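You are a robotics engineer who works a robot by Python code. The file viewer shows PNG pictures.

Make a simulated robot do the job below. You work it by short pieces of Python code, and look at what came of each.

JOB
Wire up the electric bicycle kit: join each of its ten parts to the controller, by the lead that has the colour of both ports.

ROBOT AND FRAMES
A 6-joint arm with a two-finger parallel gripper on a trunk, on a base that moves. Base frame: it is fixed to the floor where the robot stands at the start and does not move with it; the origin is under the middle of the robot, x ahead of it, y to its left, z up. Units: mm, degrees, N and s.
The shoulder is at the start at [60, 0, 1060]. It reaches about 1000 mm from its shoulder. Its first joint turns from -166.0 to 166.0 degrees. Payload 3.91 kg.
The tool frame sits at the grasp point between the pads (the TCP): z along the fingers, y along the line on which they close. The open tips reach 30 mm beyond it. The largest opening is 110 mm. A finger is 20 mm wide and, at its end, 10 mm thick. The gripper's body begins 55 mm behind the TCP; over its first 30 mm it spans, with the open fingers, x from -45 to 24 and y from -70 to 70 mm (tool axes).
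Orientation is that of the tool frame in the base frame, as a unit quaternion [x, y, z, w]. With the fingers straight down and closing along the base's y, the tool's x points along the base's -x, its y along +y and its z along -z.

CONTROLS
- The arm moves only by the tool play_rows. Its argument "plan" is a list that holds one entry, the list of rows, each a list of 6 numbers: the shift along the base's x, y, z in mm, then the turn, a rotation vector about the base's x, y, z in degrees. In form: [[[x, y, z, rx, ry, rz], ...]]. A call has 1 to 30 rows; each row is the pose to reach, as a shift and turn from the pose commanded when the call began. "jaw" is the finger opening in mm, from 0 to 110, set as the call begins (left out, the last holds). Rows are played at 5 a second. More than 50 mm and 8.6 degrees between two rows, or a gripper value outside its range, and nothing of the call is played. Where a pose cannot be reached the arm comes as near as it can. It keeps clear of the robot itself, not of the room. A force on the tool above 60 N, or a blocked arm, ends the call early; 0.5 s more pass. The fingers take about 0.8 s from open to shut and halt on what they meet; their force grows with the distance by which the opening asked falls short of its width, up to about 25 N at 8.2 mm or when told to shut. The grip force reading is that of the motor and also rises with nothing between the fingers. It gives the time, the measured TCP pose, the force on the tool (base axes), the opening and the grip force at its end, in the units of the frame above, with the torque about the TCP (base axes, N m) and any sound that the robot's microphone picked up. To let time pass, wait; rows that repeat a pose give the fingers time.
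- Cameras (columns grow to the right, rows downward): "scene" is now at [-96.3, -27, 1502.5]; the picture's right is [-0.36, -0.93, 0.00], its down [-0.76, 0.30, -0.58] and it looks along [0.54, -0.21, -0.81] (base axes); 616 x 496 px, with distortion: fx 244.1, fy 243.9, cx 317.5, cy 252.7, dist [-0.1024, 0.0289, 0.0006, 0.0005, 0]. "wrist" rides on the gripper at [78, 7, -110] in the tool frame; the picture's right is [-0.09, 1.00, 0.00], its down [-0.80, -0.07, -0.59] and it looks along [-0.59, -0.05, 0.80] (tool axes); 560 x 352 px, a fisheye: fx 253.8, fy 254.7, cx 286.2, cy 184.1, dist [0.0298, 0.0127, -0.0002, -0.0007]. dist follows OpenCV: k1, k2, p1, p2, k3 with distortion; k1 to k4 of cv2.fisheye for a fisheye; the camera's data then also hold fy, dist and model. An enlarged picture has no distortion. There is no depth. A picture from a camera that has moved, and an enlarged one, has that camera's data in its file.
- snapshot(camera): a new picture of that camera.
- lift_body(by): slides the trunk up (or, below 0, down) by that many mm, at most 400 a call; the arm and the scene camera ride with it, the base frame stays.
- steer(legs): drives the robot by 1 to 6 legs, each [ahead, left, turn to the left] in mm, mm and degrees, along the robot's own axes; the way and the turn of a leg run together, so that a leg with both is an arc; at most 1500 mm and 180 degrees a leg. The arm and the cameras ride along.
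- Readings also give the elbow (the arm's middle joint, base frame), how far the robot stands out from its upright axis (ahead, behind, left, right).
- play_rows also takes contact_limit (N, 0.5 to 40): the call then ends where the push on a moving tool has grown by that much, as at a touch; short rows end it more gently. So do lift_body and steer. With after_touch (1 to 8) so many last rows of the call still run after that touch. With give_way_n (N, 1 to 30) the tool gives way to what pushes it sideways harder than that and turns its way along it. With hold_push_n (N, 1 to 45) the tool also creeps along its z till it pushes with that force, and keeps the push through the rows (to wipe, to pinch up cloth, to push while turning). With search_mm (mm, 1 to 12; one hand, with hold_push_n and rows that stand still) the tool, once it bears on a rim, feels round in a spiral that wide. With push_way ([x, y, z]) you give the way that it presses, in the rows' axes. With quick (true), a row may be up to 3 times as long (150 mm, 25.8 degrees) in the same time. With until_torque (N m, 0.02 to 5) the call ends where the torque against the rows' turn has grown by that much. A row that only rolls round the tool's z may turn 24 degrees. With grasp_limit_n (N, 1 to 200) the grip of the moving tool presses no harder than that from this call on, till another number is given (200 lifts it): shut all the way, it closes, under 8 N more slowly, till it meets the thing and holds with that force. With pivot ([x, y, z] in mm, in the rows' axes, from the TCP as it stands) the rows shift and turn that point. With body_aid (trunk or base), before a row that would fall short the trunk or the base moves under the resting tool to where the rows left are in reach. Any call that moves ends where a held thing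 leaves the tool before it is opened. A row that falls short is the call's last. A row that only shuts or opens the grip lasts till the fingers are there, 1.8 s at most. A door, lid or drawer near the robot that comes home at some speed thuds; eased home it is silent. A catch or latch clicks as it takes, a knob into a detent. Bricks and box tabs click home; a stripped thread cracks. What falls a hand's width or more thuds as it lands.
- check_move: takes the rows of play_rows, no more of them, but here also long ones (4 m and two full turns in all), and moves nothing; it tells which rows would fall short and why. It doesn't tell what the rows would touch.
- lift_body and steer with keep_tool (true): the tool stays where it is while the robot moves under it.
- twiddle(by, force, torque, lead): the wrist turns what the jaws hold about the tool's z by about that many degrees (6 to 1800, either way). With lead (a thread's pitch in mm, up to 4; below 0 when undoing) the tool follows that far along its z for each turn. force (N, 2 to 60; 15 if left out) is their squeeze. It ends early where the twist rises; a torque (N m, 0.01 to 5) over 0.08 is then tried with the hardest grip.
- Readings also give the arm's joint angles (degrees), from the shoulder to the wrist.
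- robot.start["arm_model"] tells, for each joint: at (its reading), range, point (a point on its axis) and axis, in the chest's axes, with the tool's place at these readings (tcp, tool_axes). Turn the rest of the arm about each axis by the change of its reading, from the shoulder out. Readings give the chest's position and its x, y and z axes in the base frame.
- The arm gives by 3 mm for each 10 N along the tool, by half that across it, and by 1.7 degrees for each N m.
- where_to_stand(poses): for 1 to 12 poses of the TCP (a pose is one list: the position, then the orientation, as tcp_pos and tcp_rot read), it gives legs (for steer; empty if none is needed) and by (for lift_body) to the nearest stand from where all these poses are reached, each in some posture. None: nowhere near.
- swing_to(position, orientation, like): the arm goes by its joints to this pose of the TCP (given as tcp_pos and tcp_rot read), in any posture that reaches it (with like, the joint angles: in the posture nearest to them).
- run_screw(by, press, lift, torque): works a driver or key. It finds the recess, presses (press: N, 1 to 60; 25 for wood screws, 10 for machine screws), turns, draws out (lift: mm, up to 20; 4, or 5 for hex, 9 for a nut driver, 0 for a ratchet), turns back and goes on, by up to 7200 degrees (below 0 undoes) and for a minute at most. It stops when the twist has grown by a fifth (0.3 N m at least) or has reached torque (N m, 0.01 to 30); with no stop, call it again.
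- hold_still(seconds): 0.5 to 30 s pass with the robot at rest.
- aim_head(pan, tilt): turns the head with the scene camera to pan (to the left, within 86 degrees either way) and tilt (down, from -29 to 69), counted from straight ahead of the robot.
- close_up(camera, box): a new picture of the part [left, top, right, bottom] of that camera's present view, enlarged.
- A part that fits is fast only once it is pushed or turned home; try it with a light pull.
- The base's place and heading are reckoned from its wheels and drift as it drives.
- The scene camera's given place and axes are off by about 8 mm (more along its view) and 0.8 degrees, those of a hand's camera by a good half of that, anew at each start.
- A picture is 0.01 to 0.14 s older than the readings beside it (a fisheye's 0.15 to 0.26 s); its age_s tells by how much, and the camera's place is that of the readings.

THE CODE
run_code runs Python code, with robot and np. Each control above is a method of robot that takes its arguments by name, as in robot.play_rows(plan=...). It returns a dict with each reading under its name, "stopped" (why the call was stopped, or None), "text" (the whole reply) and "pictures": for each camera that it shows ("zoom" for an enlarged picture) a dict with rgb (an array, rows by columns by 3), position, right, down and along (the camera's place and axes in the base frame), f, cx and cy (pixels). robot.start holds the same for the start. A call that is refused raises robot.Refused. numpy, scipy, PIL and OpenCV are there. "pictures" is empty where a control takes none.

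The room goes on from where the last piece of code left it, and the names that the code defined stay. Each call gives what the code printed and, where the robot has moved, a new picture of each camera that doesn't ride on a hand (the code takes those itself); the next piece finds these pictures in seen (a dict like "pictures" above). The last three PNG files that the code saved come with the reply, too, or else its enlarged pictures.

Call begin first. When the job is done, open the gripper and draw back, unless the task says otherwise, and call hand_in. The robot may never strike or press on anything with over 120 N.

Request:
begin()

```text
The code runs in /workdir/runs/start0.
t: 0.0
tcp_pos: [338.8, 351.2, 1142.3]
tcp_rot: [-0.001, 1.0, -0.001, -0.001]
force: [0.4, -1.1, -0.3]
torque: [0.0, 0.0, 0.05]
finger_gap: 110.0
grip_force: 0.0
joint angles: [-59.7, 20.6, 0.0, 82.7, 0.0, 76.7, 59.7]
elbow: [112.0, 90.5, 1480.7]
trunk travel left (down, up): [-475.0, 65.0]
robot x, y, heading: [5.2, 2.6, 0.1]
stands out: [389.0, 280.0, 434.0, 280.0]
chest position: [0.4, 1.1, 1059.7]
chest axes: [[1.0, 0.0, -0.0002], [0.0, 1.0, -0.0011], [0.0002, 0.0011, 1.0]]
head pan, tilt: [-21.3, 54.4]
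at 0 s; pictures: scene
```

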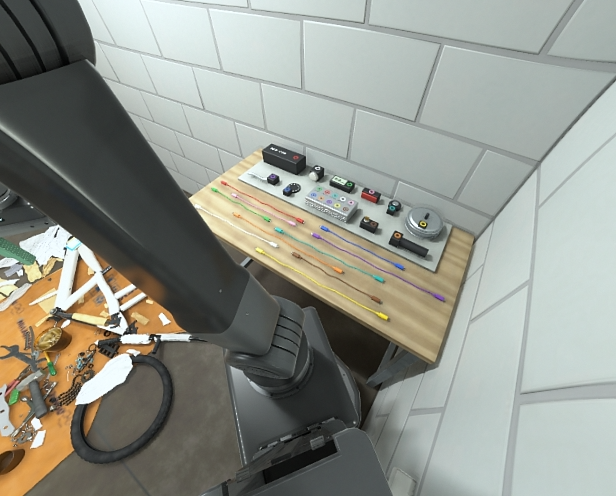

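```python
print(robot.start.keys())
print(robot.start['arm_model'])
s=robot.start['pictures']
for k,v in s.items():
    print(k,{a:b for a,b in v.items() if a!='rgb'})
r=robot.close_up(camera='scene',box=[180,130,480,370])
print(r['text'])
r=robot.close_up(camera='scene',box=[230,135,350,235])
r=robot.close_up(camera='scene',box=[330,165,460,275])
```

```text
dict_keys(['stopped', 'text', 't', 'tcp_pos', 'tcp_rot', 'force', 'torque', 'finger_gap', 'grip_force', 'joint angles', 'elbow', 'trunk travel left (down, up)', 'robot x, y, heading', 'stands out', 'chest position', 'chest axes', 'head pan, tilt', 'pictures', 'arm_model'])
{'at': [-59.73, 20.59, 0.0, 82.75, -0.01, 76.66, 59.74], 'range': [[-164.0, 164.0], [-84.0, 118.0], [0.0, 0.0], [2.0, 152.0], [-164.0, 164.0], [-115.0, 115.0], [-172.0, 172.0]], 'point': [[59.8, -0.9, -179.9], [59.8, -1.1, 0.1], [82.6, 37.9, 120.9], [112.3, 88.6, 420.4], [163.0, 175.5, 345.2], [339.3, 348.5, 289.0], [339.3, 348.6, 219.0]], 'axis': [[0.0002, 0.0011, -1.0], [-0.8637, 0.504, 0.0004], [0.0, 0.0, 0.0], [-0.8637, 0.504, 0.0004], [0.4905, 0.8406, -0.2297], [-0.8637, 0.504, 0.0003], [0.0003, 0.0011, -1.0]], 'slides': [False, False, False, False, False, False, False], 'tcp': [339.4, 348.7, 84.0], 'tool_axes': [[-1.0, 0.0, -0.0003], [0.0, 1.0, 0.0011], [0.0003, 0.0011, -1.0]]}
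scene {'position': array([ -96.3,  -27. , 1502.5]), 'right': array([-0.3641, -0.9314,  0.0011]), 'down': array([-0.7578,  0.2955, -0.5817]), 'along': array([ 0.5414, -0.2126, -0.8134]), 'f': 244.1, 'cx': 317.5, 'cy': 252.7, 'fy': 243.9, 'dist': array([-0.1024,  0.0289,  0.0006,  0.0005,  0.    ]), 'model': 'radial', 'age_s': 0.038}
wrist {'position': array([ 261.1,  358.1, 1252.6]), 'right': array([ 0.088 ,  0.9961, -0.001 ]), 'down': array([ 0.7999, -0.0701,  0.5961]), 'along': array([ 0.5937, -0.0532, -0.8029]), 'f': 253.8, 'cx': 286.2, 'cy': 184.1, 'fy': 254.7, 'dist': array([ 0.0298,  0.0127, -0.0002, -0.0007]), 'model': 'fisheye', 'age_s': 0.235}
1.93 times; it has an f, cx and cy of its own
at 0 s; pictures: 002_zoom.png, 003_zoom.png, 004_zoom.png
```

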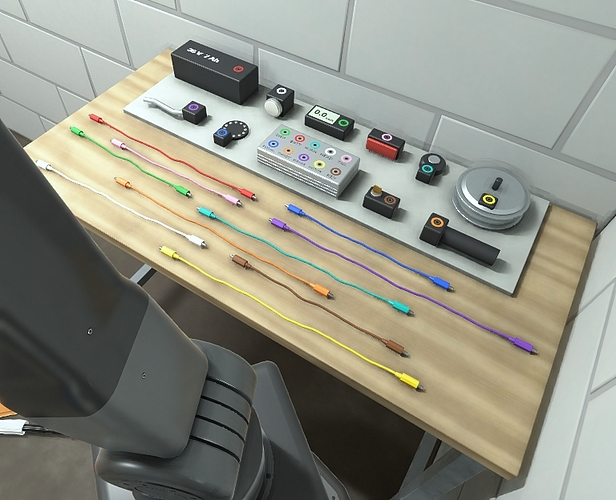

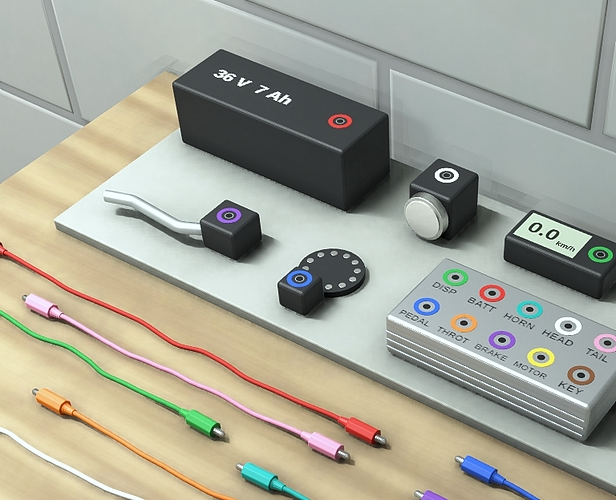

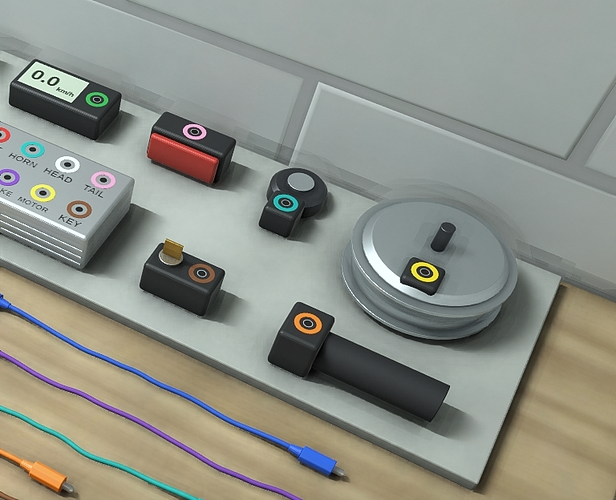

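```python
import cv2, json, pickle
from PIL import Image
from scipy.spatial.transform import Rotation as Rot
np.set_printoptions(precision=1,suppress=True,linewidth=160)
def ray(p,uv):
    uv=np.array(uv,float).reshape(-1,1,2)
    K=np.array([[p['f'],0,p['cx']],[0,p.get('fy',p['f']),p['cy']],[0,0,1]])
    m=p.get('model')
    if m=='fisheye': n=cv2.fisheye.undistortPoints(uv,K,np.array(p['dist'],float))
    elif m=='radial': n=cv2.undistortPointsIter(uv,K,np.array(p['dist'],float),None,None,(3,100,1e-9)) if hasattr(cv2,'undistortPointsIter') else cv2.undistortPoints(uv,K,np.array(p['dist'],float))
    else: n=(uv-[p['cx'],p['cy']])/[p['f'],p.get('fy',p['f'])]
    n=n.reshape(-1,2)
    d=n[:,:1]*p['right']+n[:,1:]*p['down']+p['along']
    d/=np.linalg.norm(d,axis=1,keepdims=True)
    return d[0] if len(d)==1 else d
def onz(p,uv,z):
    d=np.atleast_2d(ray(p,uv)); o=np.array(p['position'])
    P=o+d*((z-o[2])/d[:,2:3])
    return P[0] if len(P)==1 else P
def proj(p,P):
    P=np.atleast_2d(np.array(P,float))-p['position']
    M=np.array([p['right'],p['down'],p['along']])
    c=P@np.linalg.inv(M)
    K=np.array([[p['f'],0,p['cx']],[0,p.get('fy',p['f']),p['cy']],[0,0,1]])
    m=p.get('model')
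    if m=='fisheye': uv=cv2.fisheye.projectPoints(c.reshape(-1,1,3),np.zeros(3),np.zeros(3),K,np.array(p['dist'],float))[0]
    elif m=='radial': uv=cv2.projectPoints(c.reshape(-1,1,3),np.zeros(3),np.zeros(3),K,np.array(p['dist'],float))[0]
    else: uv=c[:,:2]/c[:,2:]*[p['f'],p.get('fy',p['f'])]+[p['cx'],p['cy']]
    uv=uv.reshape(-1,2)
    return uv[0] if len(uv)==1 else uv
def tri(obs):
    A=np.zeros((3,3));b=np.zeros(3)
    for p,uv in obs:
        d=ray(p,uv);M=np.eye(3)-np.outer(d,d);A+=M;b+=M@p['position']
    X=np.linalg.solve(A,b)
    res=[np.linalg.norm(np.cross(X-p['position'],ray(p,uv))) for p,uv in obs]
    return X,np.array(res)
sc0=robot.start['pictures']['scene']
for z in (700,750,800):
    print(z)
    print(onz(sc0,[[434,362],[474,234],[261,147],[190,197],[435,271],[452,225],[238,178],[331,201],[387,317],[257,250],[443,299],[223,182]],z))
print(r['pictures']['zoom'].keys())
Image.fromarray(robot.start['pictures']['wrist']['rgb']).save('w.png')
```

```text
700
[[ -91.3 -424.9  700. ]
 [ 279.9 -925.8  700. ]
 [1298.7 -204.5  700. ]
 [ 991.8  234.9  700. ]
 [ 188.2 -634.2  700. ]
 [ 360.1 -864.1  700. ]
 [1046.5  -20.9  700. ]
 [ 698.4 -408.   700. ]
 [  97.2 -360.5  700. ]
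 [ 540.7  -10.6  700. ]
 [  77.6 -588.2  700. ]
 [1044.5   59.6  700. ]]
750
[[ -91.6 -400.1  750. ]
 [ 256.4 -869.8  750. ]
 [1211.8 -193.4  750. ]
 [ 924.   218.6  750. ]
 [ 170.5 -596.4  750. ]
 [ 331.7 -812.   750. ]
 [ 975.3  -21.3  750. ]
 [ 648.8 -384.3  750. ]
 [  85.1 -339.8  750. ]
 [ 501.   -11.6  750. ]
 [  66.7 -553.2  750. ]
 [ 973.4   54.3  750. ]]
800
[[ -91.9 -375.3  800. ]
 [ 233.  -813.8  800. ]
 [1124.8 -182.4  800. ]
 [ 856.2  202.3  800. ]
 [ 152.7 -558.5  800. ]
 [ 303.2 -759.8  800. ]
 [ 904.1  -21.6  800. ]
 [ 599.3 -360.5  800. ]
 [  73.1 -319.   800. ]
 [ 461.3  -12.6  800. ]
 [  55.9 -518.3  800. ]
 [ 902.3   48.9  800. ]]
dict_keys(['position', 'right', 'down', 'along', 'f', 'cx', 'cy', 'age_s', 'rgb'])
at 0 s; pictures: w.png
```

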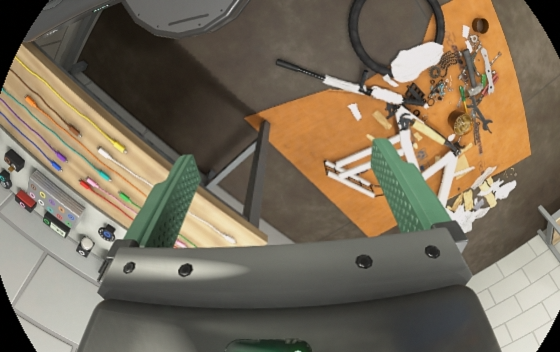

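```python
def save(p,name,scale=1):
    im=Image.fromarray(p['rgb'])
    if scale!=1: im=im.resize((int(im.width*scale),int(im.height*scale)),Image.LANCZOS)
    im.save(name)
r=robot.close_up(camera='scene',box=[280,235,345,290]); save(r['pictures']['zoom'],'a.png')
r=robot.aim_head(pan=25,tilt=60); print(r['text'])
r=robot.snapshot(camera='scene'); save(r['pictures']['scene'],'b.png'); scb=r['pictures']['scene']
r=robot.aim_head(pan=-55,tilt=55)
r=robot.snapshot(camera='scene'); scc=r['pictures']['scene']
```

```text
t: 1.5
tcp_pos: [338.6, 351.5, 1142.8]
tcp_rot: [-0.001, 1.0, -0.001, -0.001]
force: [-0.8, -0.6, -0.5]
torque: [0.01, -0.02, -0.02]
finger_gap: 110.0
grip_force: 0.1
joint angles: [-59.8, 20.6, 0.0, 82.6, 0.0, 76.8, 59.8]
elbow: [112.0, 90.5, 1480.7]
trunk travel left (down, up): [-475.0, 65.0]
robot x, y, heading: [5.2, 2.6, 0.1]
stands out: [389.0, 280.0, 435.0, 280.0]
chest position: [0.4, 1.2, 1059.7]
chest axes: [[1.0, 0.0, -0.0002], [0.0, 1.0, -0.0011], [0.0002, 0.0011, 1.0]]
head pan, tilt: [25.1, 60.0]
at 3 s; pictures: scene, a.png, b.png
```

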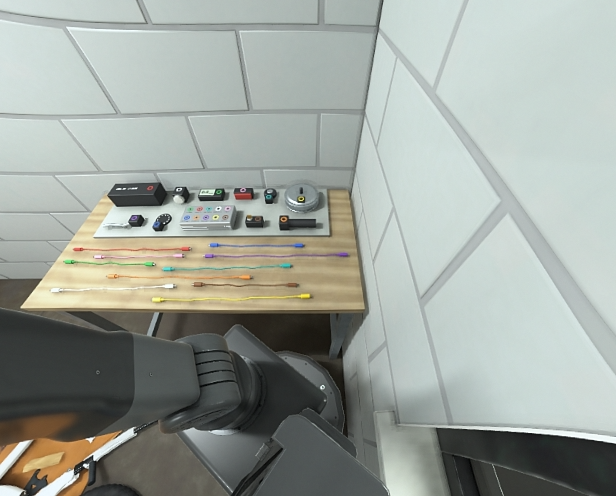

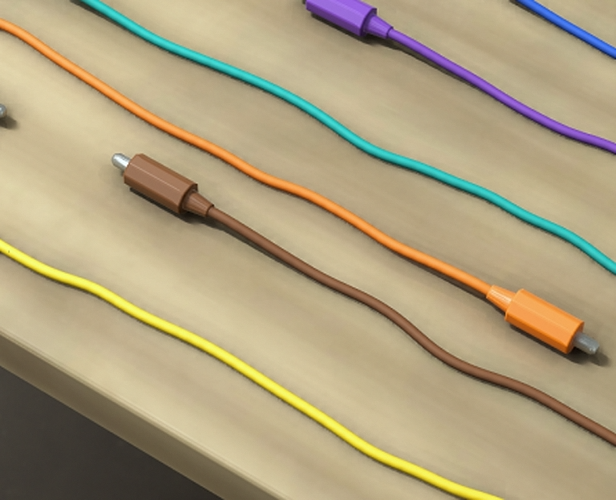

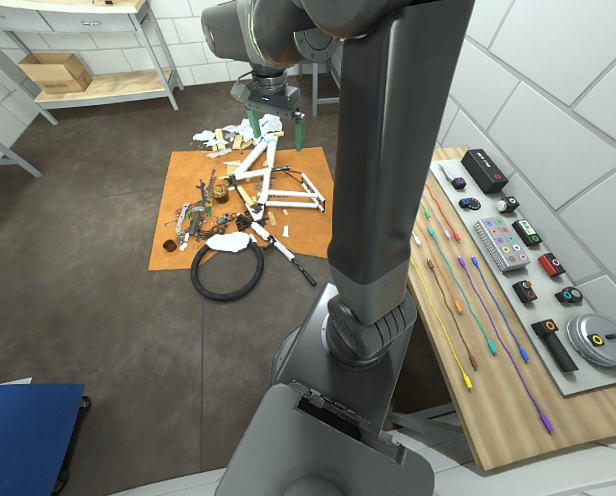

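```python
w0=robot.start['pictures']['wrist']
print('yellow left plug',tri([(sc0,[260,251]),(w0,[119,146]),(scc,[157,300])]))
print('corner',tri([(scc,[21,307]),(w0,[266,244])]))
print('floor',onz(scb,[[315,284],[225,300],[149,270],[330,255],[85,384],[265,265]],0))
for z in (750,780):
    print(onz(scc,[[21,307],[365,311],[349,188],[104,195],[94,236],[330,235]],z))
print(scc['position'],scb['position'])
```

```text
yellow left plug (array([442.5, -20.2, 825.7]), array([7.8, 1.1, 6.8]))
corner (array([775.2, 258.1, 829.7]), array([10.1, 10.1]))
floor [[ 455.   310.7    0. ]
 [ 104.4  788.8    0. ]
 [  41.4 1422.3    0. ]
 [ 698.5  309.3    0. ]
 [-685.8 1243.7    0. ]
 [ 435.4  683.6    0. ]]
[[ 900.8  298.4  750. ]
 [ -82.4 -393.   750. ]
 [ 267.8 -880.8  750. ]
 [1239.5 -174.6  750. ]
 [1010.5  -16.9  750. ]
 [ 185.1 -592.6  750. ]]
[[ 859.8  284.   780. ]
 [ -84.1 -379.8  780. ]
 [ 252.1 -848.2  780. ]
 [1185.  -170.2  780. ]
 [ 965.2  -18.7  780. ]
 [ 172.7 -571.4  780. ]]
[-124.9  -62.3 1501.7] [-104.5   32.2 1495.1]
at 3 s; pictures: none, as the robot has not moved
```

```python
from scipy.optimize import least_squares
AM=robot.start['arm_model']
IDX=[0,1,3,4,5,6]
Q0=np.array(AM['at']);RNG=np.array(AM['range'])
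PT=np.array(AM['point']);AX=np.array(AM['axis'])
def fk_chest(q7):
    R=np.eye(3);t=np.zeros(3);pts=[]
    for i in IDX:
        pts.append(R@PT[i]+t)
        Ri=Rot.from_rotvec(AX[i]/np.linalg.norm(AX[i])*np.radians(q7[i]-Q0[i])).as_matrix()
        t=R@(PT[i]-Ri@PT[i])+t;R=R@Ri
    return R@np.array(AM['tcp'])+t,R@np.array(AM['tool_axes']).T,np.array(pts)
S={}
def upd(r):
    for k,v in r.items():
        if k not in('pictures','text'): S[k]=v
    return r
upd(robot.start)
def chest(): return np.array(S['chest position']),np.array(S['chest axes']).T
def fk(q7,ch=None):
    c,C=ch or chest()
    p,R,pts=fk_chest(q7)
    return C@p+c,C@R,pts@C.T+c
print(fk(S['joint angles'])[:2],S['tcp_pos'])
r=upd(robot.steer(legs=[[0,0,35]]));print(r['text'])
r=upd(robot.steer(legs=[[190,30,0]]));print(r['text'])
r=upd(robot.aim_head(pan=-80,tilt=50))
```

```text
(array([ 340.1,  349.9, 1143.5]), array([[-1., -0., -0.],
       [-0.,  1.,  0.],
       [ 0.,  0., -1.]])) [338.8, 351.2, 1142.3]
t: 5.4
tcp_pos: [82.4, 481.8, 1144.0]
tcp_rot: [-0.296, 0.955, -0.001, 0.0]
force: [-0.1, 0.3, 0.4]
torque: [0.02, 0.01, -0.02]
finger_gap: 110.0
grip_force: 0.1
joint angles: [-59.8, 20.6, 0.0, 82.7, -0.1, 76.7, 59.8]
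elbow: [42.9, 136.8, 1478.8]
trunk travel left (down, up): [-475.0, 65.0]
robot x, y, heading: [-0.2, -1.1, 34.5]
stands out: [388.0, 280.0, 435.0, 280.0]
chest position: [-1.3, 0.7, 1059.1]
chest axes: [[0.8256, 0.5642, 0.0], [-0.5642, 0.8256, -0.0012], [-0.0006, 0.001, 1.0]]
head pan, tilt: [-55.0, 55.0]
t: 7.3
tcp_pos: [222.9, 614.7, 1141.7]
tcp_rot: [-0.295, 0.955, -0.001, -0.001]
force: [-0.3, 0.4, -0.3]
torque: [0.01, 0.02, 0.0]
finger_gap: 110.0
grip_force: 0.1
joint angles: [-59.7, 20.7, 0.0, 82.7, 0.0, 76.7, 59.7]
elbow: [184.0, 271.7, 1479.3]
trunk travel left (down, up): [-475.0, 65.0]
robot x, y, heading: [141.1, 129.4, 34.2]
stands out: [389.0, 280.0, 435.0, 280.0]
chest position: [139.9, 134.1, 1060.3]
chest axes: [[0.826, 0.5636, -0.0004], [-0.5636, 0.826, -0.0012], [-0.0003, 0.0012, 1.0]]
head pan, tilt: [-55.0, 55.0]
at 9 s; pictures: scene
```

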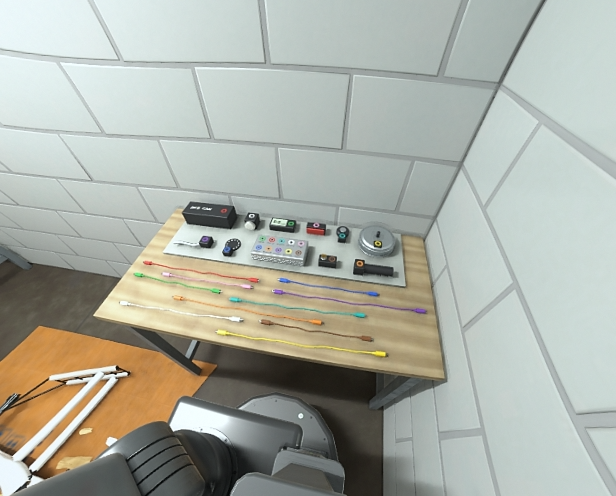

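```python
sc1=seen['scene']
print(sc1['position'])
pairs=[([21,307],[95,315]),([365,311],[444,380]),([330,235],[406,287]),([94,236],[163,254]),([309,296],[383,354])]
for a,b in pairs: print(tri([(scc,a),(sc1,b)]))
r=robot.close_up(camera='scene',box=[150,185,290,295]);z1=r['pictures']['zoom']
r=robot.close_up(camera='scene',box=[280,195,420,305]);z2=r['pictures']['zoom']
r=robot.close_up(camera='scene',box=[245,220,315,275]);z3=r['pictures']['zoom']
```

```text
[  58.2  -21.8 1508.8]
(array([751.3, 242.6, 859.7]), array([3.1, 3.1]))
(array([ -86.8, -359.2,  818.1]), array([3.5, 3.5]))
(array([ 142.6, -517.7,  849.8]), array([3.7, 3.7]))
(array([797.4, -22.6, 890.2]), array([2.9, 2.9]))
(array([  74.9, -301.5,  825. ]), array([3.6, 3.6]))
at 9 s; pictures: 015_zoom.png, 016_zoom.png, 017_zoom.png
```

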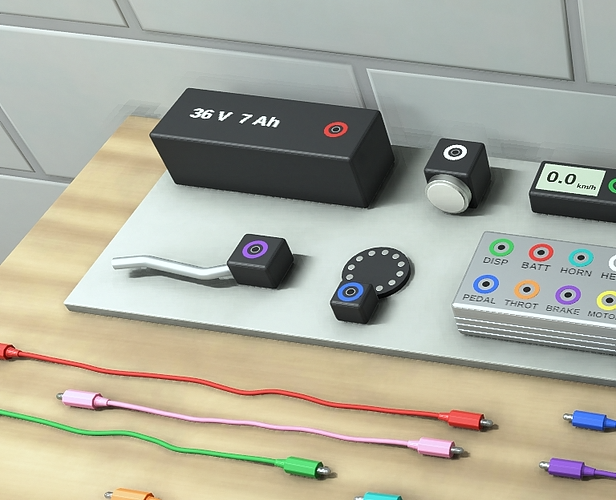

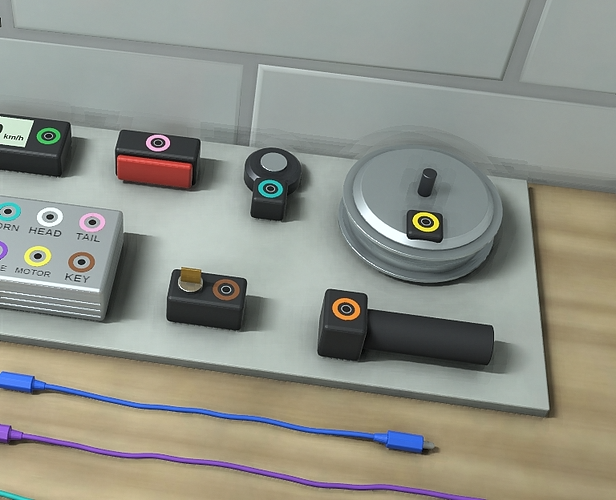

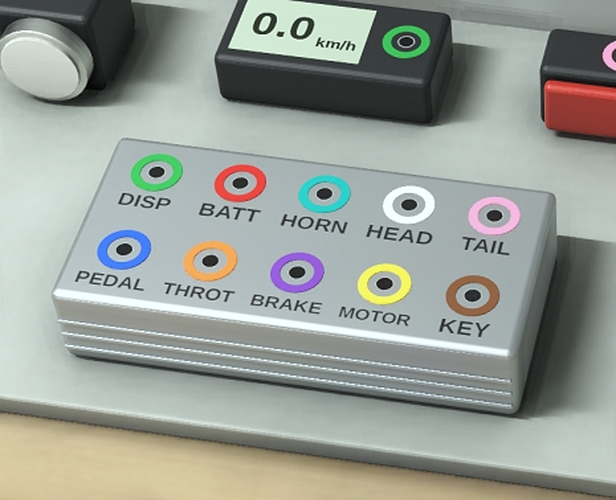

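```python
YAW=-55.0
def Rz(a): return Rot.from_euler('z',a,degrees=True).as_matrix()
def Ry(a): return Rot.from_euler('y',a,degrees=True).as_matrix()
def Rx(a): return Rot.from_euler('x',a,degrees=True).as_matrix()
RW=Rz(YAW)
def B(p): return np.array(p,float)@RW.T     # table frame -> base
def W(p): return np.array(p,float)@RW       # base -> table frame
RD=np.diag([-1.,1,-1])
def cur(): return np.array(S['tcp_pos'],float),Rot.from_quat(S['tcp_rot']).as_matrix()
def rows_to(wps,step=40,astep=7.5):
    p0,R0=cur();rows=[];pa,Ra=p0,R0
    for p,R in wps:
        p=np.array(p,float)
        rv=Rot.from_matrix(R@Ra.T).as_rotvec()
        n=max(1,int(np.ceil(max(np.linalg.norm(p-pa)/step,np.degrees(np.linalg.norm(rv))/astep))))
        for i in range(1,n+1):
            s=i/n;Ri=Rot.from_rotvec(rv*s).as_matrix()@Ra
            rows.append([float(x) for x in list(pa+(p-pa)*s-p0)+list(Rot.from_matrix(Ri@R0.T).as_rotvec(degrees=True))])
        pa,Ra=p,R
    return rows
def brief():
    p,R=cur()
    print('t',S['t'],'W',W(p),'F',np.array(S['force']),'gap',S['finger_gap'],'gf',S['grip_force'],'q',np.array(S['joint angles'])[IDX],'stop:',S['stopped'])
def toolR(az,tilt,roll=0):
    # tool z leans from straight down toward azimuth az (table frame); roll 0: camera on the side opposite to az (below), 180: camera toward az (above)
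    return RW@Rz(az)@Ry(-tilt)@RD@Rz(roll)
r=upd(robot.lift_body(by=40));brief()
p,R=cur()
sh=fk(S['joint angles'])[2][0]
print('shoulder W',W(sh))
wps=[]
for a in np.linspace(0,-135,19)[1:]:
    wps.append((sh+Rz(a)@(p-sh),Rz(a)@R))
rows=rows_to(wps,step=49,astep=8.5);print(len(rows))
for part in (wps[:9],wps[9:]):
    r=upd(robot.play_rows(plan=[rows_to(part,step=45,astep=8)]));brief()
print(r['text'],r['pictures'].keys())
print(RW.T@cur()[1])
```

```text
t 9.7 W [-375.   536.1 1182.1] F [ 0.8 -0.2  0.2] gap 110.0 gf 0.0 q [-59.8  20.7  82.6   0.   76.8  59.8] stop: None
shoulder W [-27.6 250.3 918.9]
36
t 14.0 W [ 105.1  679.3 1181.8] F [-0.5 -0.4 -0.1] gap 110.0 gf 0.0 q [ 8.1 20.4 82.9  0.  76.5 59.7] stop: None
t 18.1 W [ 419.8  292.4 1183. ] F [-0.4  0.2  1.1] gap 110.0 gf 0.0 q [75.5 20.7 82.3  0.  77.5 59.3] stop: None
t: 18.1
tcp_pos: [480.3, -176.2, 1183.0]
tcp_rot: [0.769, 0.639, -0.001, -0.006]
force: [-0.4, 0.2, 1.1]
torque: [0.0, 0.02, -0.01]
finger_gap: 110.0
grip_force: 0.0
joint angles: [75.5, 20.7, 0.0, 82.3, 0.0, 77.5, 59.3]
elbow: [271.1, 99.4, 1517.8]
joints allow a turn about the tool's z of: [110.0, -230.0]
trunk travel left (down, up): [-515.0, 25.0]
robot x, y, heading: [141.3, 129.5, 34.2]
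stands out: [280.0, 280.0, 280.0, 505.0]
chest position: [141.6, 130.3, 1098.8]
chest axes: [[0.8259, 0.5637, 0.0003], [-0.5637, 0.8259, 0.0013], [0.0005, -0.0013, 1.0]]
head pan, tilt: [-80.1, 50.0] dict_keys([])
[[-0.7  0.7 -0. ]
 [ 0.7  0.7 -0. ]
 [ 0.  -0.  -1. ]]
at 18 s; pictures: scene
```

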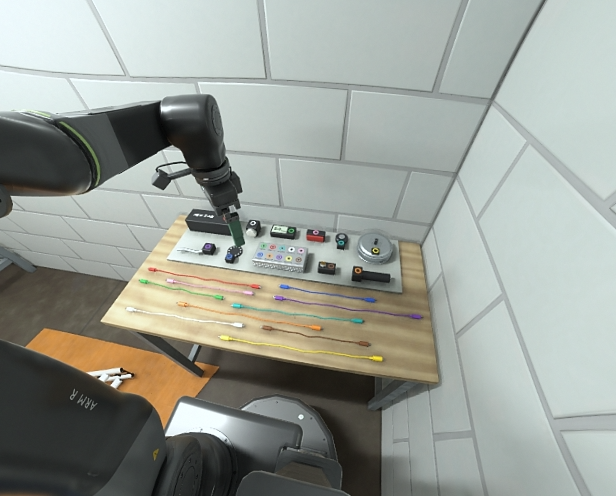

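```python
def move(p,R,jaw=None,step=40,astep=7.5,hold=0,quiet=False,via=(),**kw):
    rows=rows_to(list(via)+[(B(p),R)],step,astep)
    rows+= [rows[-1]]*hold
    assert len(rows)<=30,len(rows)
    if jaw is not None: kw['jaw']=jaw
    r=upd(robot.play_rows(plan=[rows],**kw))
    if not quiet or r['stopped']: brief()
    return r
def snap(cam='wrist'):
    r=robot.snapshot(camera=cam);p=r['pictures'][cam]
    p['tcp']=cur();return p
def zoom(cam,box):
    r=robot.close_up(camera=cam,box=[int(round(x)) for x in box]);p=r['pictures']['zoom'];p['tcp']=cur();return p
z=zoom('scene',[135,140,275,255]);save(z,'a.png')
r=move([430,270,1100],toolR(0,25,0))
w1=snap();save(w1,'b.png',2)
```

```text
t 20.6 W [ 430.1  271.8 1100.8] F [-0.1  0.1  0.6] gap 110.0 gf 0.0 q [ 76.1  18.5 105.9 -10.6  31.4  21.2] stop: None
at 21 s; pictures: scene, a.png, b.png
```

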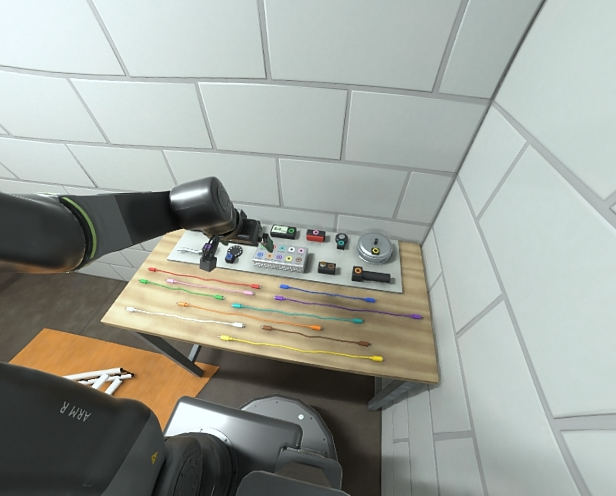

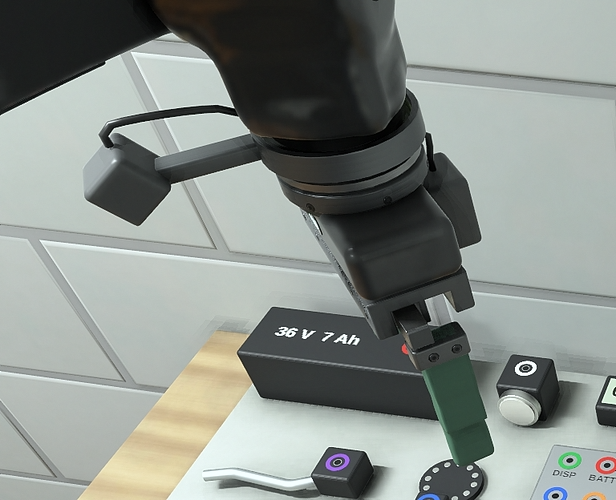

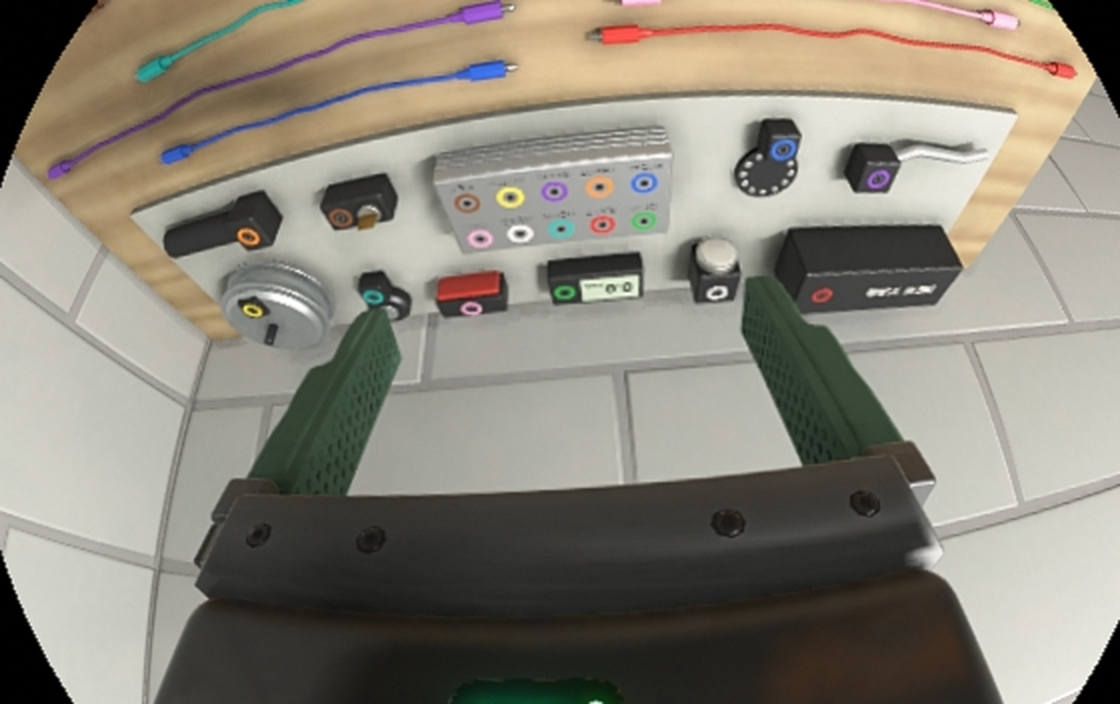

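```python
wp={'c_brown':(467,203),'c_yellow':(510,197),'c_purple':(554,191),'c_orange':(599,187),'c_blue':(644,183),'c_pink':(480,238),'c_white':(520,233),'c_teal':(560,229),'c_red':(602,225),'c_green':(643,221),
'p_orange':(248,236),'p_brown':(341,217),'p_blue':(783,149),'p_purple':(878,179),'p_yellow':(253,310),'p_teal':(373,297),'p_pink':(471,308),'p_green':(565,292),'p_white':(716,292),'p_red':(821,295)}
sp={'p_red':(z1,(335,129)),'p_white':(z1,(455,152)),'p_purple':(z1,(255,249)),'p_blue':(z1,(350,292)),'c_green':(z3,(156,172)),'c_red':(z3,(240,183)),'c_teal':(z3,(324,193)),'c_white':(z3,(409,204)),'c_pink':(z3,(494,215)),'c_blue':(z3,(124,249)),'c_orange':(z3,(210,260)),'c_purple':(z3,(297,272)),'c_yellow':(z3,(384,283)),'c_brown':(z3,(472,295)),'p_green':(z3,(406,41)),'p_pink':(z2,(158,142)),'p_teal':(z2,(269,188)),'p_yellow':(z2,(425,221)),'p_brown':(z2,(226,289)),'p_orange':(z2,(346,308))}
PORT={}
for k in wp:
    X,res=tri([(w1,np.array(wp[k])/2-.25),sp[k]]);PORT[k]=X;print(k,W(X),res)
z=zoom('wrist',[210,60,340,140]);save(z,'a.png');print({k:v for k,v in z.items() if k!='rgb'},z['rgb'].shape)
print({k:v for k,v in w1.items() if k!='rgb'})
z=zoom('wrist',[110,95,170,135]);save(z,'b.png')
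z=zoom('wrist',[210,10,270,50]);save(z,'c.png')
```

```text
c_brown [575.4 186.6 868.6] [2.7 2.7]
c_yellow [573.  221.5 871.2] [2.1 2.1]
c_purple [570.  255.7 873.9] [1.5 1.5]
c_orange [566.2 289.5 878.5] [1.1 1.1]
c_blue [561.6 322.2 883.5] [0.5 0.5]
c_pink [619.1 187.1 867. ] [2. 2.]
c_white [617.1 222.1 868.9] [1.5 1.5]
c_teal [612.4 256.  873.9] [1. 1.]
c_red [609.7 290.3 876.3] [0.7 0.7]
c_green [604.4 323.1 881.4] [0.2 0.2]
p_orange [572.8 -24.6 860.3] [5.4 5.4]
p_brown [579.9  70.3 854.2] [4.2 4.2]
p_blue [494.1 396.7 934.8] [0.5 0.5]
p_purple [762.1 709.1 649.7] [4.2 4.2]
p_yellow [669.5 -83.1 867.4] [6. 6.]
p_teal [702.2  48.1 848.5] [4. 4.]
p_pink [730.1 150.8 858.4] [1.7 1.7]
p_green [725.9 250.3 853.4] [0.5 0.5]
p_white [718.4 403.1 875.4] [3.2 3.2]
p_red [734.4 526.8 873.9] [4.8 4.8]
{'position': array([ 408.2,  -96.4, 1166.8]), 'right': array([0.9, 0.5, 0. ]), 'down': array([ 0.2, -0.4,  0.9]), 'along': array([ 0.5, -0.7, -0.5]), 'f': 990.5, 'cx': 330.0, 'cy': 634.4, 'age_s': 0.241, 'tcp': (array([ 469.3, -196.4, 1100.8]), array([[-0.5,  0.8,  0.2],
       [ 0.7,  0.6, -0.3],
       [-0.4,  0. , -0.9]]))} (560, 560, 3)
{'position': array([ 408.2,  -96.4, 1166.8]), 'right': array([0.9, 0.5, 0. ]), 'down': array([ 0.2, -0.4,  0.9]), 'along': array([ 0.5, -0.7, -0.5]), 'f': 253.8, 'cx': 286.2, 'cy': 184.1, 'fy': 254.7, 'dist': array([ 0.,  0., -0., -0.]), 'model': 'fisheye', 'age_s': 0.241, 'tcp': (array([ 469.3, -196.4, 1100.8]), array([[-0.5,  0.8,  0.2],
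       [ 0.7,  0.6, -0.3],
       [-0.4,  0. , -0.9]]))}
at 21 s; pictures: a.png, b.png, c.png
```

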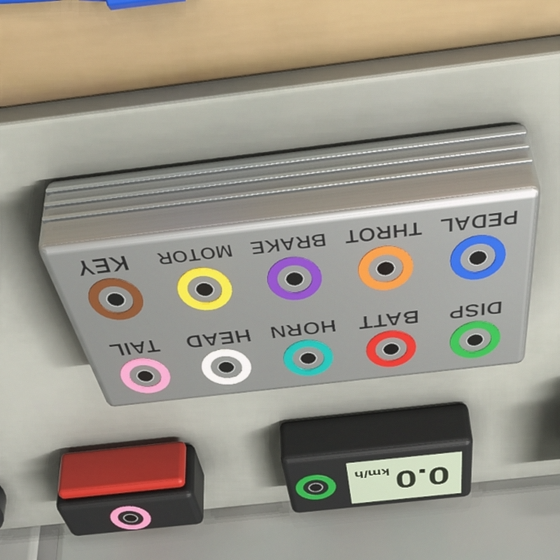

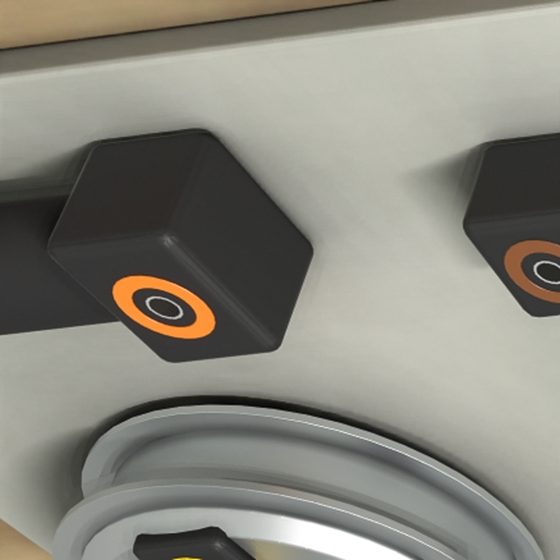

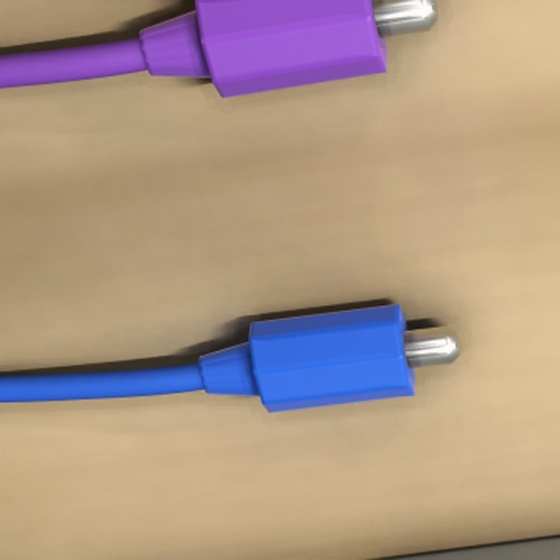

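```python
from scipy import ndimage as ndi
def topview(p,Xw,half=20,res=0.125,halfy=None):
    # orthophoto on the plane z=Xw[2], table frame; picture up = +n, left = +t
    hy=halfy or half
    a=np.arange(half,-half-1e-6,-res);b=np.arange(hy,-hy-1e-6,-res)
    G=np.stack(list(np.meshgrid(a+Xw[0],b+Xw[1],indexing='ij'))+[np.full((len(a),len(b)),Xw[2])],-1)
    uv=proj(p,B(G.reshape(-1,3))).reshape(len(a),len(b),2).astype(np.float32)
    return cv2.remap(p['rgb'],uv[...,0],uv[...,1],cv2.INTER_LINEAR),G
def zoom_at(cam,base,Xw,rad=22,minpx=None):
    u=proj(base,B(Xw));d=np.linalg.norm(B(Xw)-base['position'])
    H,Wd=base['rgb'].shape[:2]
    h=max(rad/d*base['f'],minpx or (46 if cam=='wrist' else 45)*0.6)
    if not(5<u[0]<Wd-5 and 5<u[1]<H-5): return None
    l=np.clip(u[0]-h,0,Wd-2*h);t=np.clip(u[1]-h,0,H-2*h)
    return zoom(cam,[l,t,l+2*h,t+2*h])
def ringfit(p,Xw,half=24,res=0.15,R=(9,12.5),maxoff=12):
    im,G=topview(p,Xw,half,res)
    lab=cv2.GaussianBlur(cv2.cvtColor(im,cv2.COLOR_RGB2LAB).astype(np.float32),(0,0),1.5)
    gx=np.stack([cv2.Sobel(lab[...,c],cv2.CV_32F,1,0) for c in range(3)],-1);gy=np.stack([cv2.Sobel(lab[...,c],cv2.CV_32F,0,1) for c in range(3)],-1)
    Jxx=(gx*gx).sum(-1);Jyy=(gy*gy).sum(-1);Jxy=(gx*gy).sum(-1);m=np.sqrt(Jxx+Jyy)+1e-6
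    w=np.minimum(m,60)/m**2
    A=(Jxx-Jyy)*w;Bq=2*Jxy*w
    n=int(13/res);yy,xx=np.mgrid[-n:n+1,-n:n+1];rr=np.hypot(xx,yy)*res+1e-6;th=np.arctan2(yy,xx)
    k=((rr>2.5)&(rr<R[1]))/rr
    sc=cv2.filter2D(A,-1,(k*np.cos(2*th)).astype(np.float32))+cv2.filter2D(Bq,-1,(k*np.sin(2*th)).astype(np.float32))
    off=np.hypot(G[...,0]-Xw[0],G[...,1]-Xw[1]);sc[off>maxoff]=-1e9
    cy,cx=np.unravel_index(np.argmax(sc),sc.shape);c=np.array([cx,cy],float)
    ang=np.linspace(0,2*np.pi,72,endpoint=False);rs=np.arange(R[0],R[1],0.05)
    for it in range(3):
        x=c[0]+np.outer(np.cos(ang),rs)/res;y=c[1]+np.outer(np.sin(ang),rs)/res
        prof=np.stack([ndi.map_coordinates(lab[...,ch],[y,x],order=1) for ch in range(3)],-1)
        g=np.linalg.norm(np.gradient(prof,axis=1),axis=-1);g=ndi.gaussian_filter1d(g,2,axis=1)
        r=rs[g.argmax(1)]
        M=np.c_[np.ones(72),np.cos(ang),np.sin(ang),np.cos(2*ang),np.sin(2*ang)]
        ok=np.abs(r-np.median(r))<1.0
        for j in range(4):
            if ok.sum()<10: return None
            co=np.linalg.lstsq(M[ok],r[ok],rcond=None)[0];e=r-M@co;ok=np.abs(e)<max(0.15,2.0*np.std(e[ok]))
        c+=co[1:3]/res
    X=np.array([Xw[0]+half-c[1]*res,Xw[1]+half-c[0]*res,Xw[2]])
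    cv2.circle(im,(int(c[0]*16),int(c[1]*16)),int(co[0]/res*16),(0,0,0),1,cv2.LINE_AA,4)
    return dict(X=X,uv=proj(p,B(X)),r=co[0],n=int(ok.sum()),rms=float(np.std(e[ok])),im=im,ell=np.hypot(*co[3:]))
def montage(ims,name,cols=5,size=None):
    ims=[cv2.resize(i,size,interpolation=cv2.INTER_AREA) if size else i for i in ims]
    h=max(i.shape[0] for i in ims);w=max(i.shape[1] for i in ims);rows=-(-len(ims)//cols)
    M=np.zeros((rows*h,min(cols,len(ims))*w,3),np.uint8)
    for k,i in enumerate(ims): M[k//cols*h:k//cols*h+i.shape[0],k%cols*w:k%cols*w+i.shape[1]]=i
    Image.fromarray(M).save(name)
P0={k:W(onz(w1,np.array(wp[k])/2-.25,865)) for k in wp}
OBS=[]
def strip(p): return {k:v for k,v in p.items() if k!='rgb'}
def collect(cam,guess,keys=None,name='a.png',tag=None):
    base=snap(cam);ims=[];out=[]
    for k in keys or guess:
        if cam=='wrist':
            u=proj(base,B(guess[k]))
            if u[1]>225 or np.hypot(u[0]-286,u[1]-184)>265 or (B(guess[k])-base['position'])@base['along']<30: continue
        z=zoom_at(cam,base,guess[k])
        if z is None: continue
        f=ringfit(z,guess[k])
        if f is None: continue
        good=f['n']>50 and f['rms']<0.2 and f['ell']<0.5
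        im=cv2.resize(f['im'],(160,160),interpolation=cv2.INTER_AREA)
        cv2.putText(im,'%s %.1f %s'%(k,f['r'],'ok' if good else 'BAD'),(2,12),0,0.4,(255,255,0),1);ims.append(im)
        if good: out.append(dict(k=k,cam=cam,p=strip(z),uv=f['uv'],r=f['r'],X=f['X'],tag=tag,q=list(S['joint angles'])))
    montage(ims,name);OBS.extend(out);return out
import time;t0=time.time()
o=collect('wrist',P0,tag=0);print(len(o),time.time()-t0,S['t'])
```

```text
20 27.67493486404419 20.6
at 21 s; pictures: a.png
```

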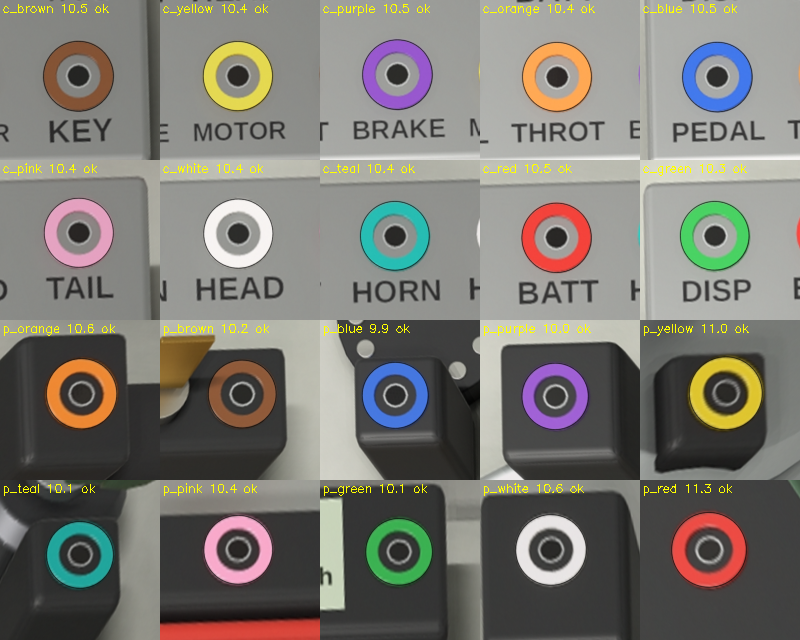

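```python
G0={}
for ob in OBS:
    c=W(ob['p']['position']);G0[ob['k']]=c+(ob['X']-c)*10.5/ob['r']
print({k:v for k,v in G0.items()})
r=move([600,420,1040],toolR(0,0,-60)) if False else None
def chk(p,R,via=()):
    r=robot.check_move(plan=[rows_to(list(via)+[(B(p),R)],step=200,astep=30)]);print(r['text'][:600]);return r
chk([600,430,1040],toolR(0,0,0))
r=move([600,430,1040],toolR(0,0,0));o=collect('wrist',G0,tag=1);print(len(o))
r=move([600,60,1040],toolR(0,0,0));o=collect('wrist',G0,tag=2,name='b.png');print(len(o))
```

```text
{'c_brown': array([582.1, 186.1, 866.3]), 'c_yellow': array([584.1, 220.5, 863.2]), 'c_purple': array([581.1, 255.9, 865.3]), 'c_orange': array([583.5, 291.2, 861.6]), 'c_blue': array([579.5, 326. , 864.8]), 'c_pink': array([628.8, 186.1, 862.4]), 'c_white': array([627.1, 221.6, 863. ]), 'c_teal': array([628.4, 256.8, 860.9]), 'c_red': array([623.9, 292. , 864.1]), 'c_green': array([626.8, 327.8, 860.4]), 'p_orange': array([574.9, -20.2, 868.2]), 'p_brown': array([584.9,  69.9, 856.8]), 'p_blue': array([562.4, 441.9, 848.1]), 'p_purple': array([590.5, 541.7, 850.1]), 'p_yellow': array([667. , -74.9, 878.5]), 'p_teal': array([705.2,  49.8, 852.3]), 'p_pink': array([731.8, 152.7, 861.4]), 'p_green': array([731.4, 250.6, 851.6]), 'p_white': array([725.9, 405.5, 869.2]), 'p_red': array([717.4, 514.1, 885.5])}
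every row is in reach
t 23.0 W [ 601.1  430.  1039.5] F [0.7 0.3 0.4] gap 110.0 gf 0.0 q [67.7 53.3 53.1  0.1 73.4 21.5] stop: None
18
t 26.1 W [ 600.4   61.1 1039.8] F [-0.1 -0.2 -0.5] gap 110.0 gf 0.0 q [100.5  53.7  52.5  -0.1  73.7 -11.2] stop: None
16
at 26 s; pictures: scene, a.png, b.png
```

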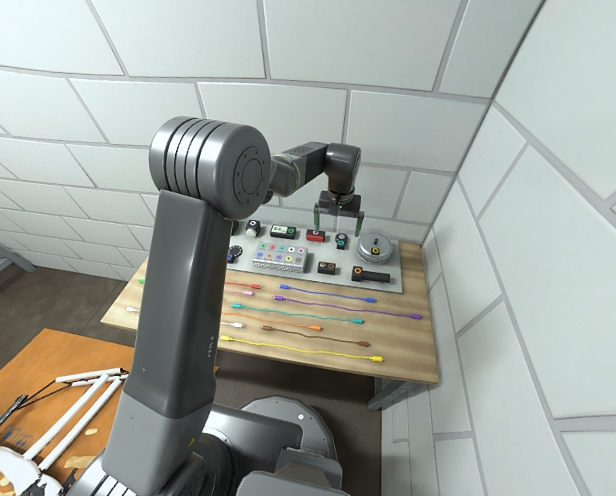

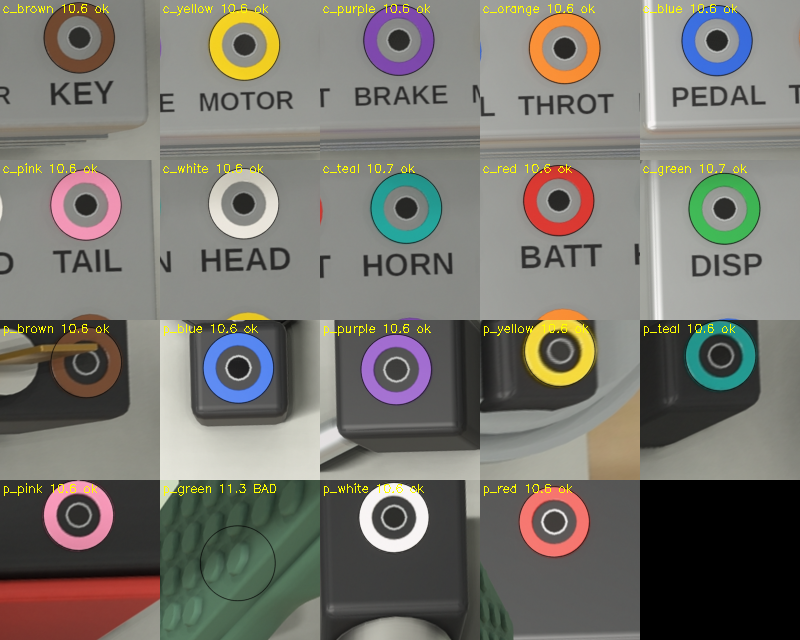

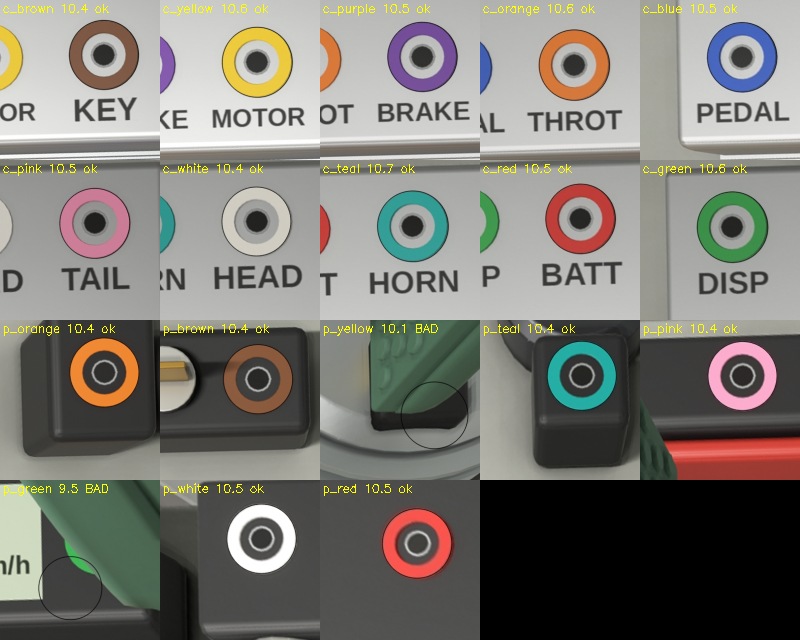

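```python
def retri():
    G={}
    for k in wp:
        ob=[(o['p'],o['uv']) for o in OBS if o['k']==k and o['cam']=='wrist']
        G[k]=W(tri(ob)[0]) if len(ob)>1 else G0[k]
    return G
G1=retri()
r=move([640,120,1000],toolR(90,0,0));o=collect('wrist',G1,tag=3);print(len(o))
r=move([640,330,1000],toolR(0,0,0))
r=move([640,400,1000],toolR(-90,0,0));o=collect('wrist',G1,tag=4,name='b.png');print(len(o))
r=move([560,260,960],toolR(0,35,0));o=collect('wrist',G1,tag=5,name='c.png');print(len(o))
```

```text
t 29.1 W [639.6 119.7 999.5] F [0.5 0.2 0. ] gap 110.0 gf 0.1 q [ 95.   59.3  47.9   0.1  72.8 -95.5] stop: None
12
t 32.4 W [639.7 328.  999.8] F [ 0.3  0.4 -0.4] gap 110.0 gf 0.1 q [76.9 58.4 49.7 -0.4 72.2 12.4] stop: None
t 35.7 W [ 639.   401.5 1000.5] F [-1.2  0.6 -0.5] gap 110.0 gf 0.0 q [ 70.9  59.6  47.3  -0.5  72.9 108.5] stop: None
10
t 39.3 W [564.2 268.7 963.6] F [-0.5 -1.2  0.6] gap 110.0 gf 0.2 q [  88.    46.1  101.5 -101.7    2.7  108.3] stop: None
19
at 39 s; pictures: scene, a.png, b.png, c.png
```

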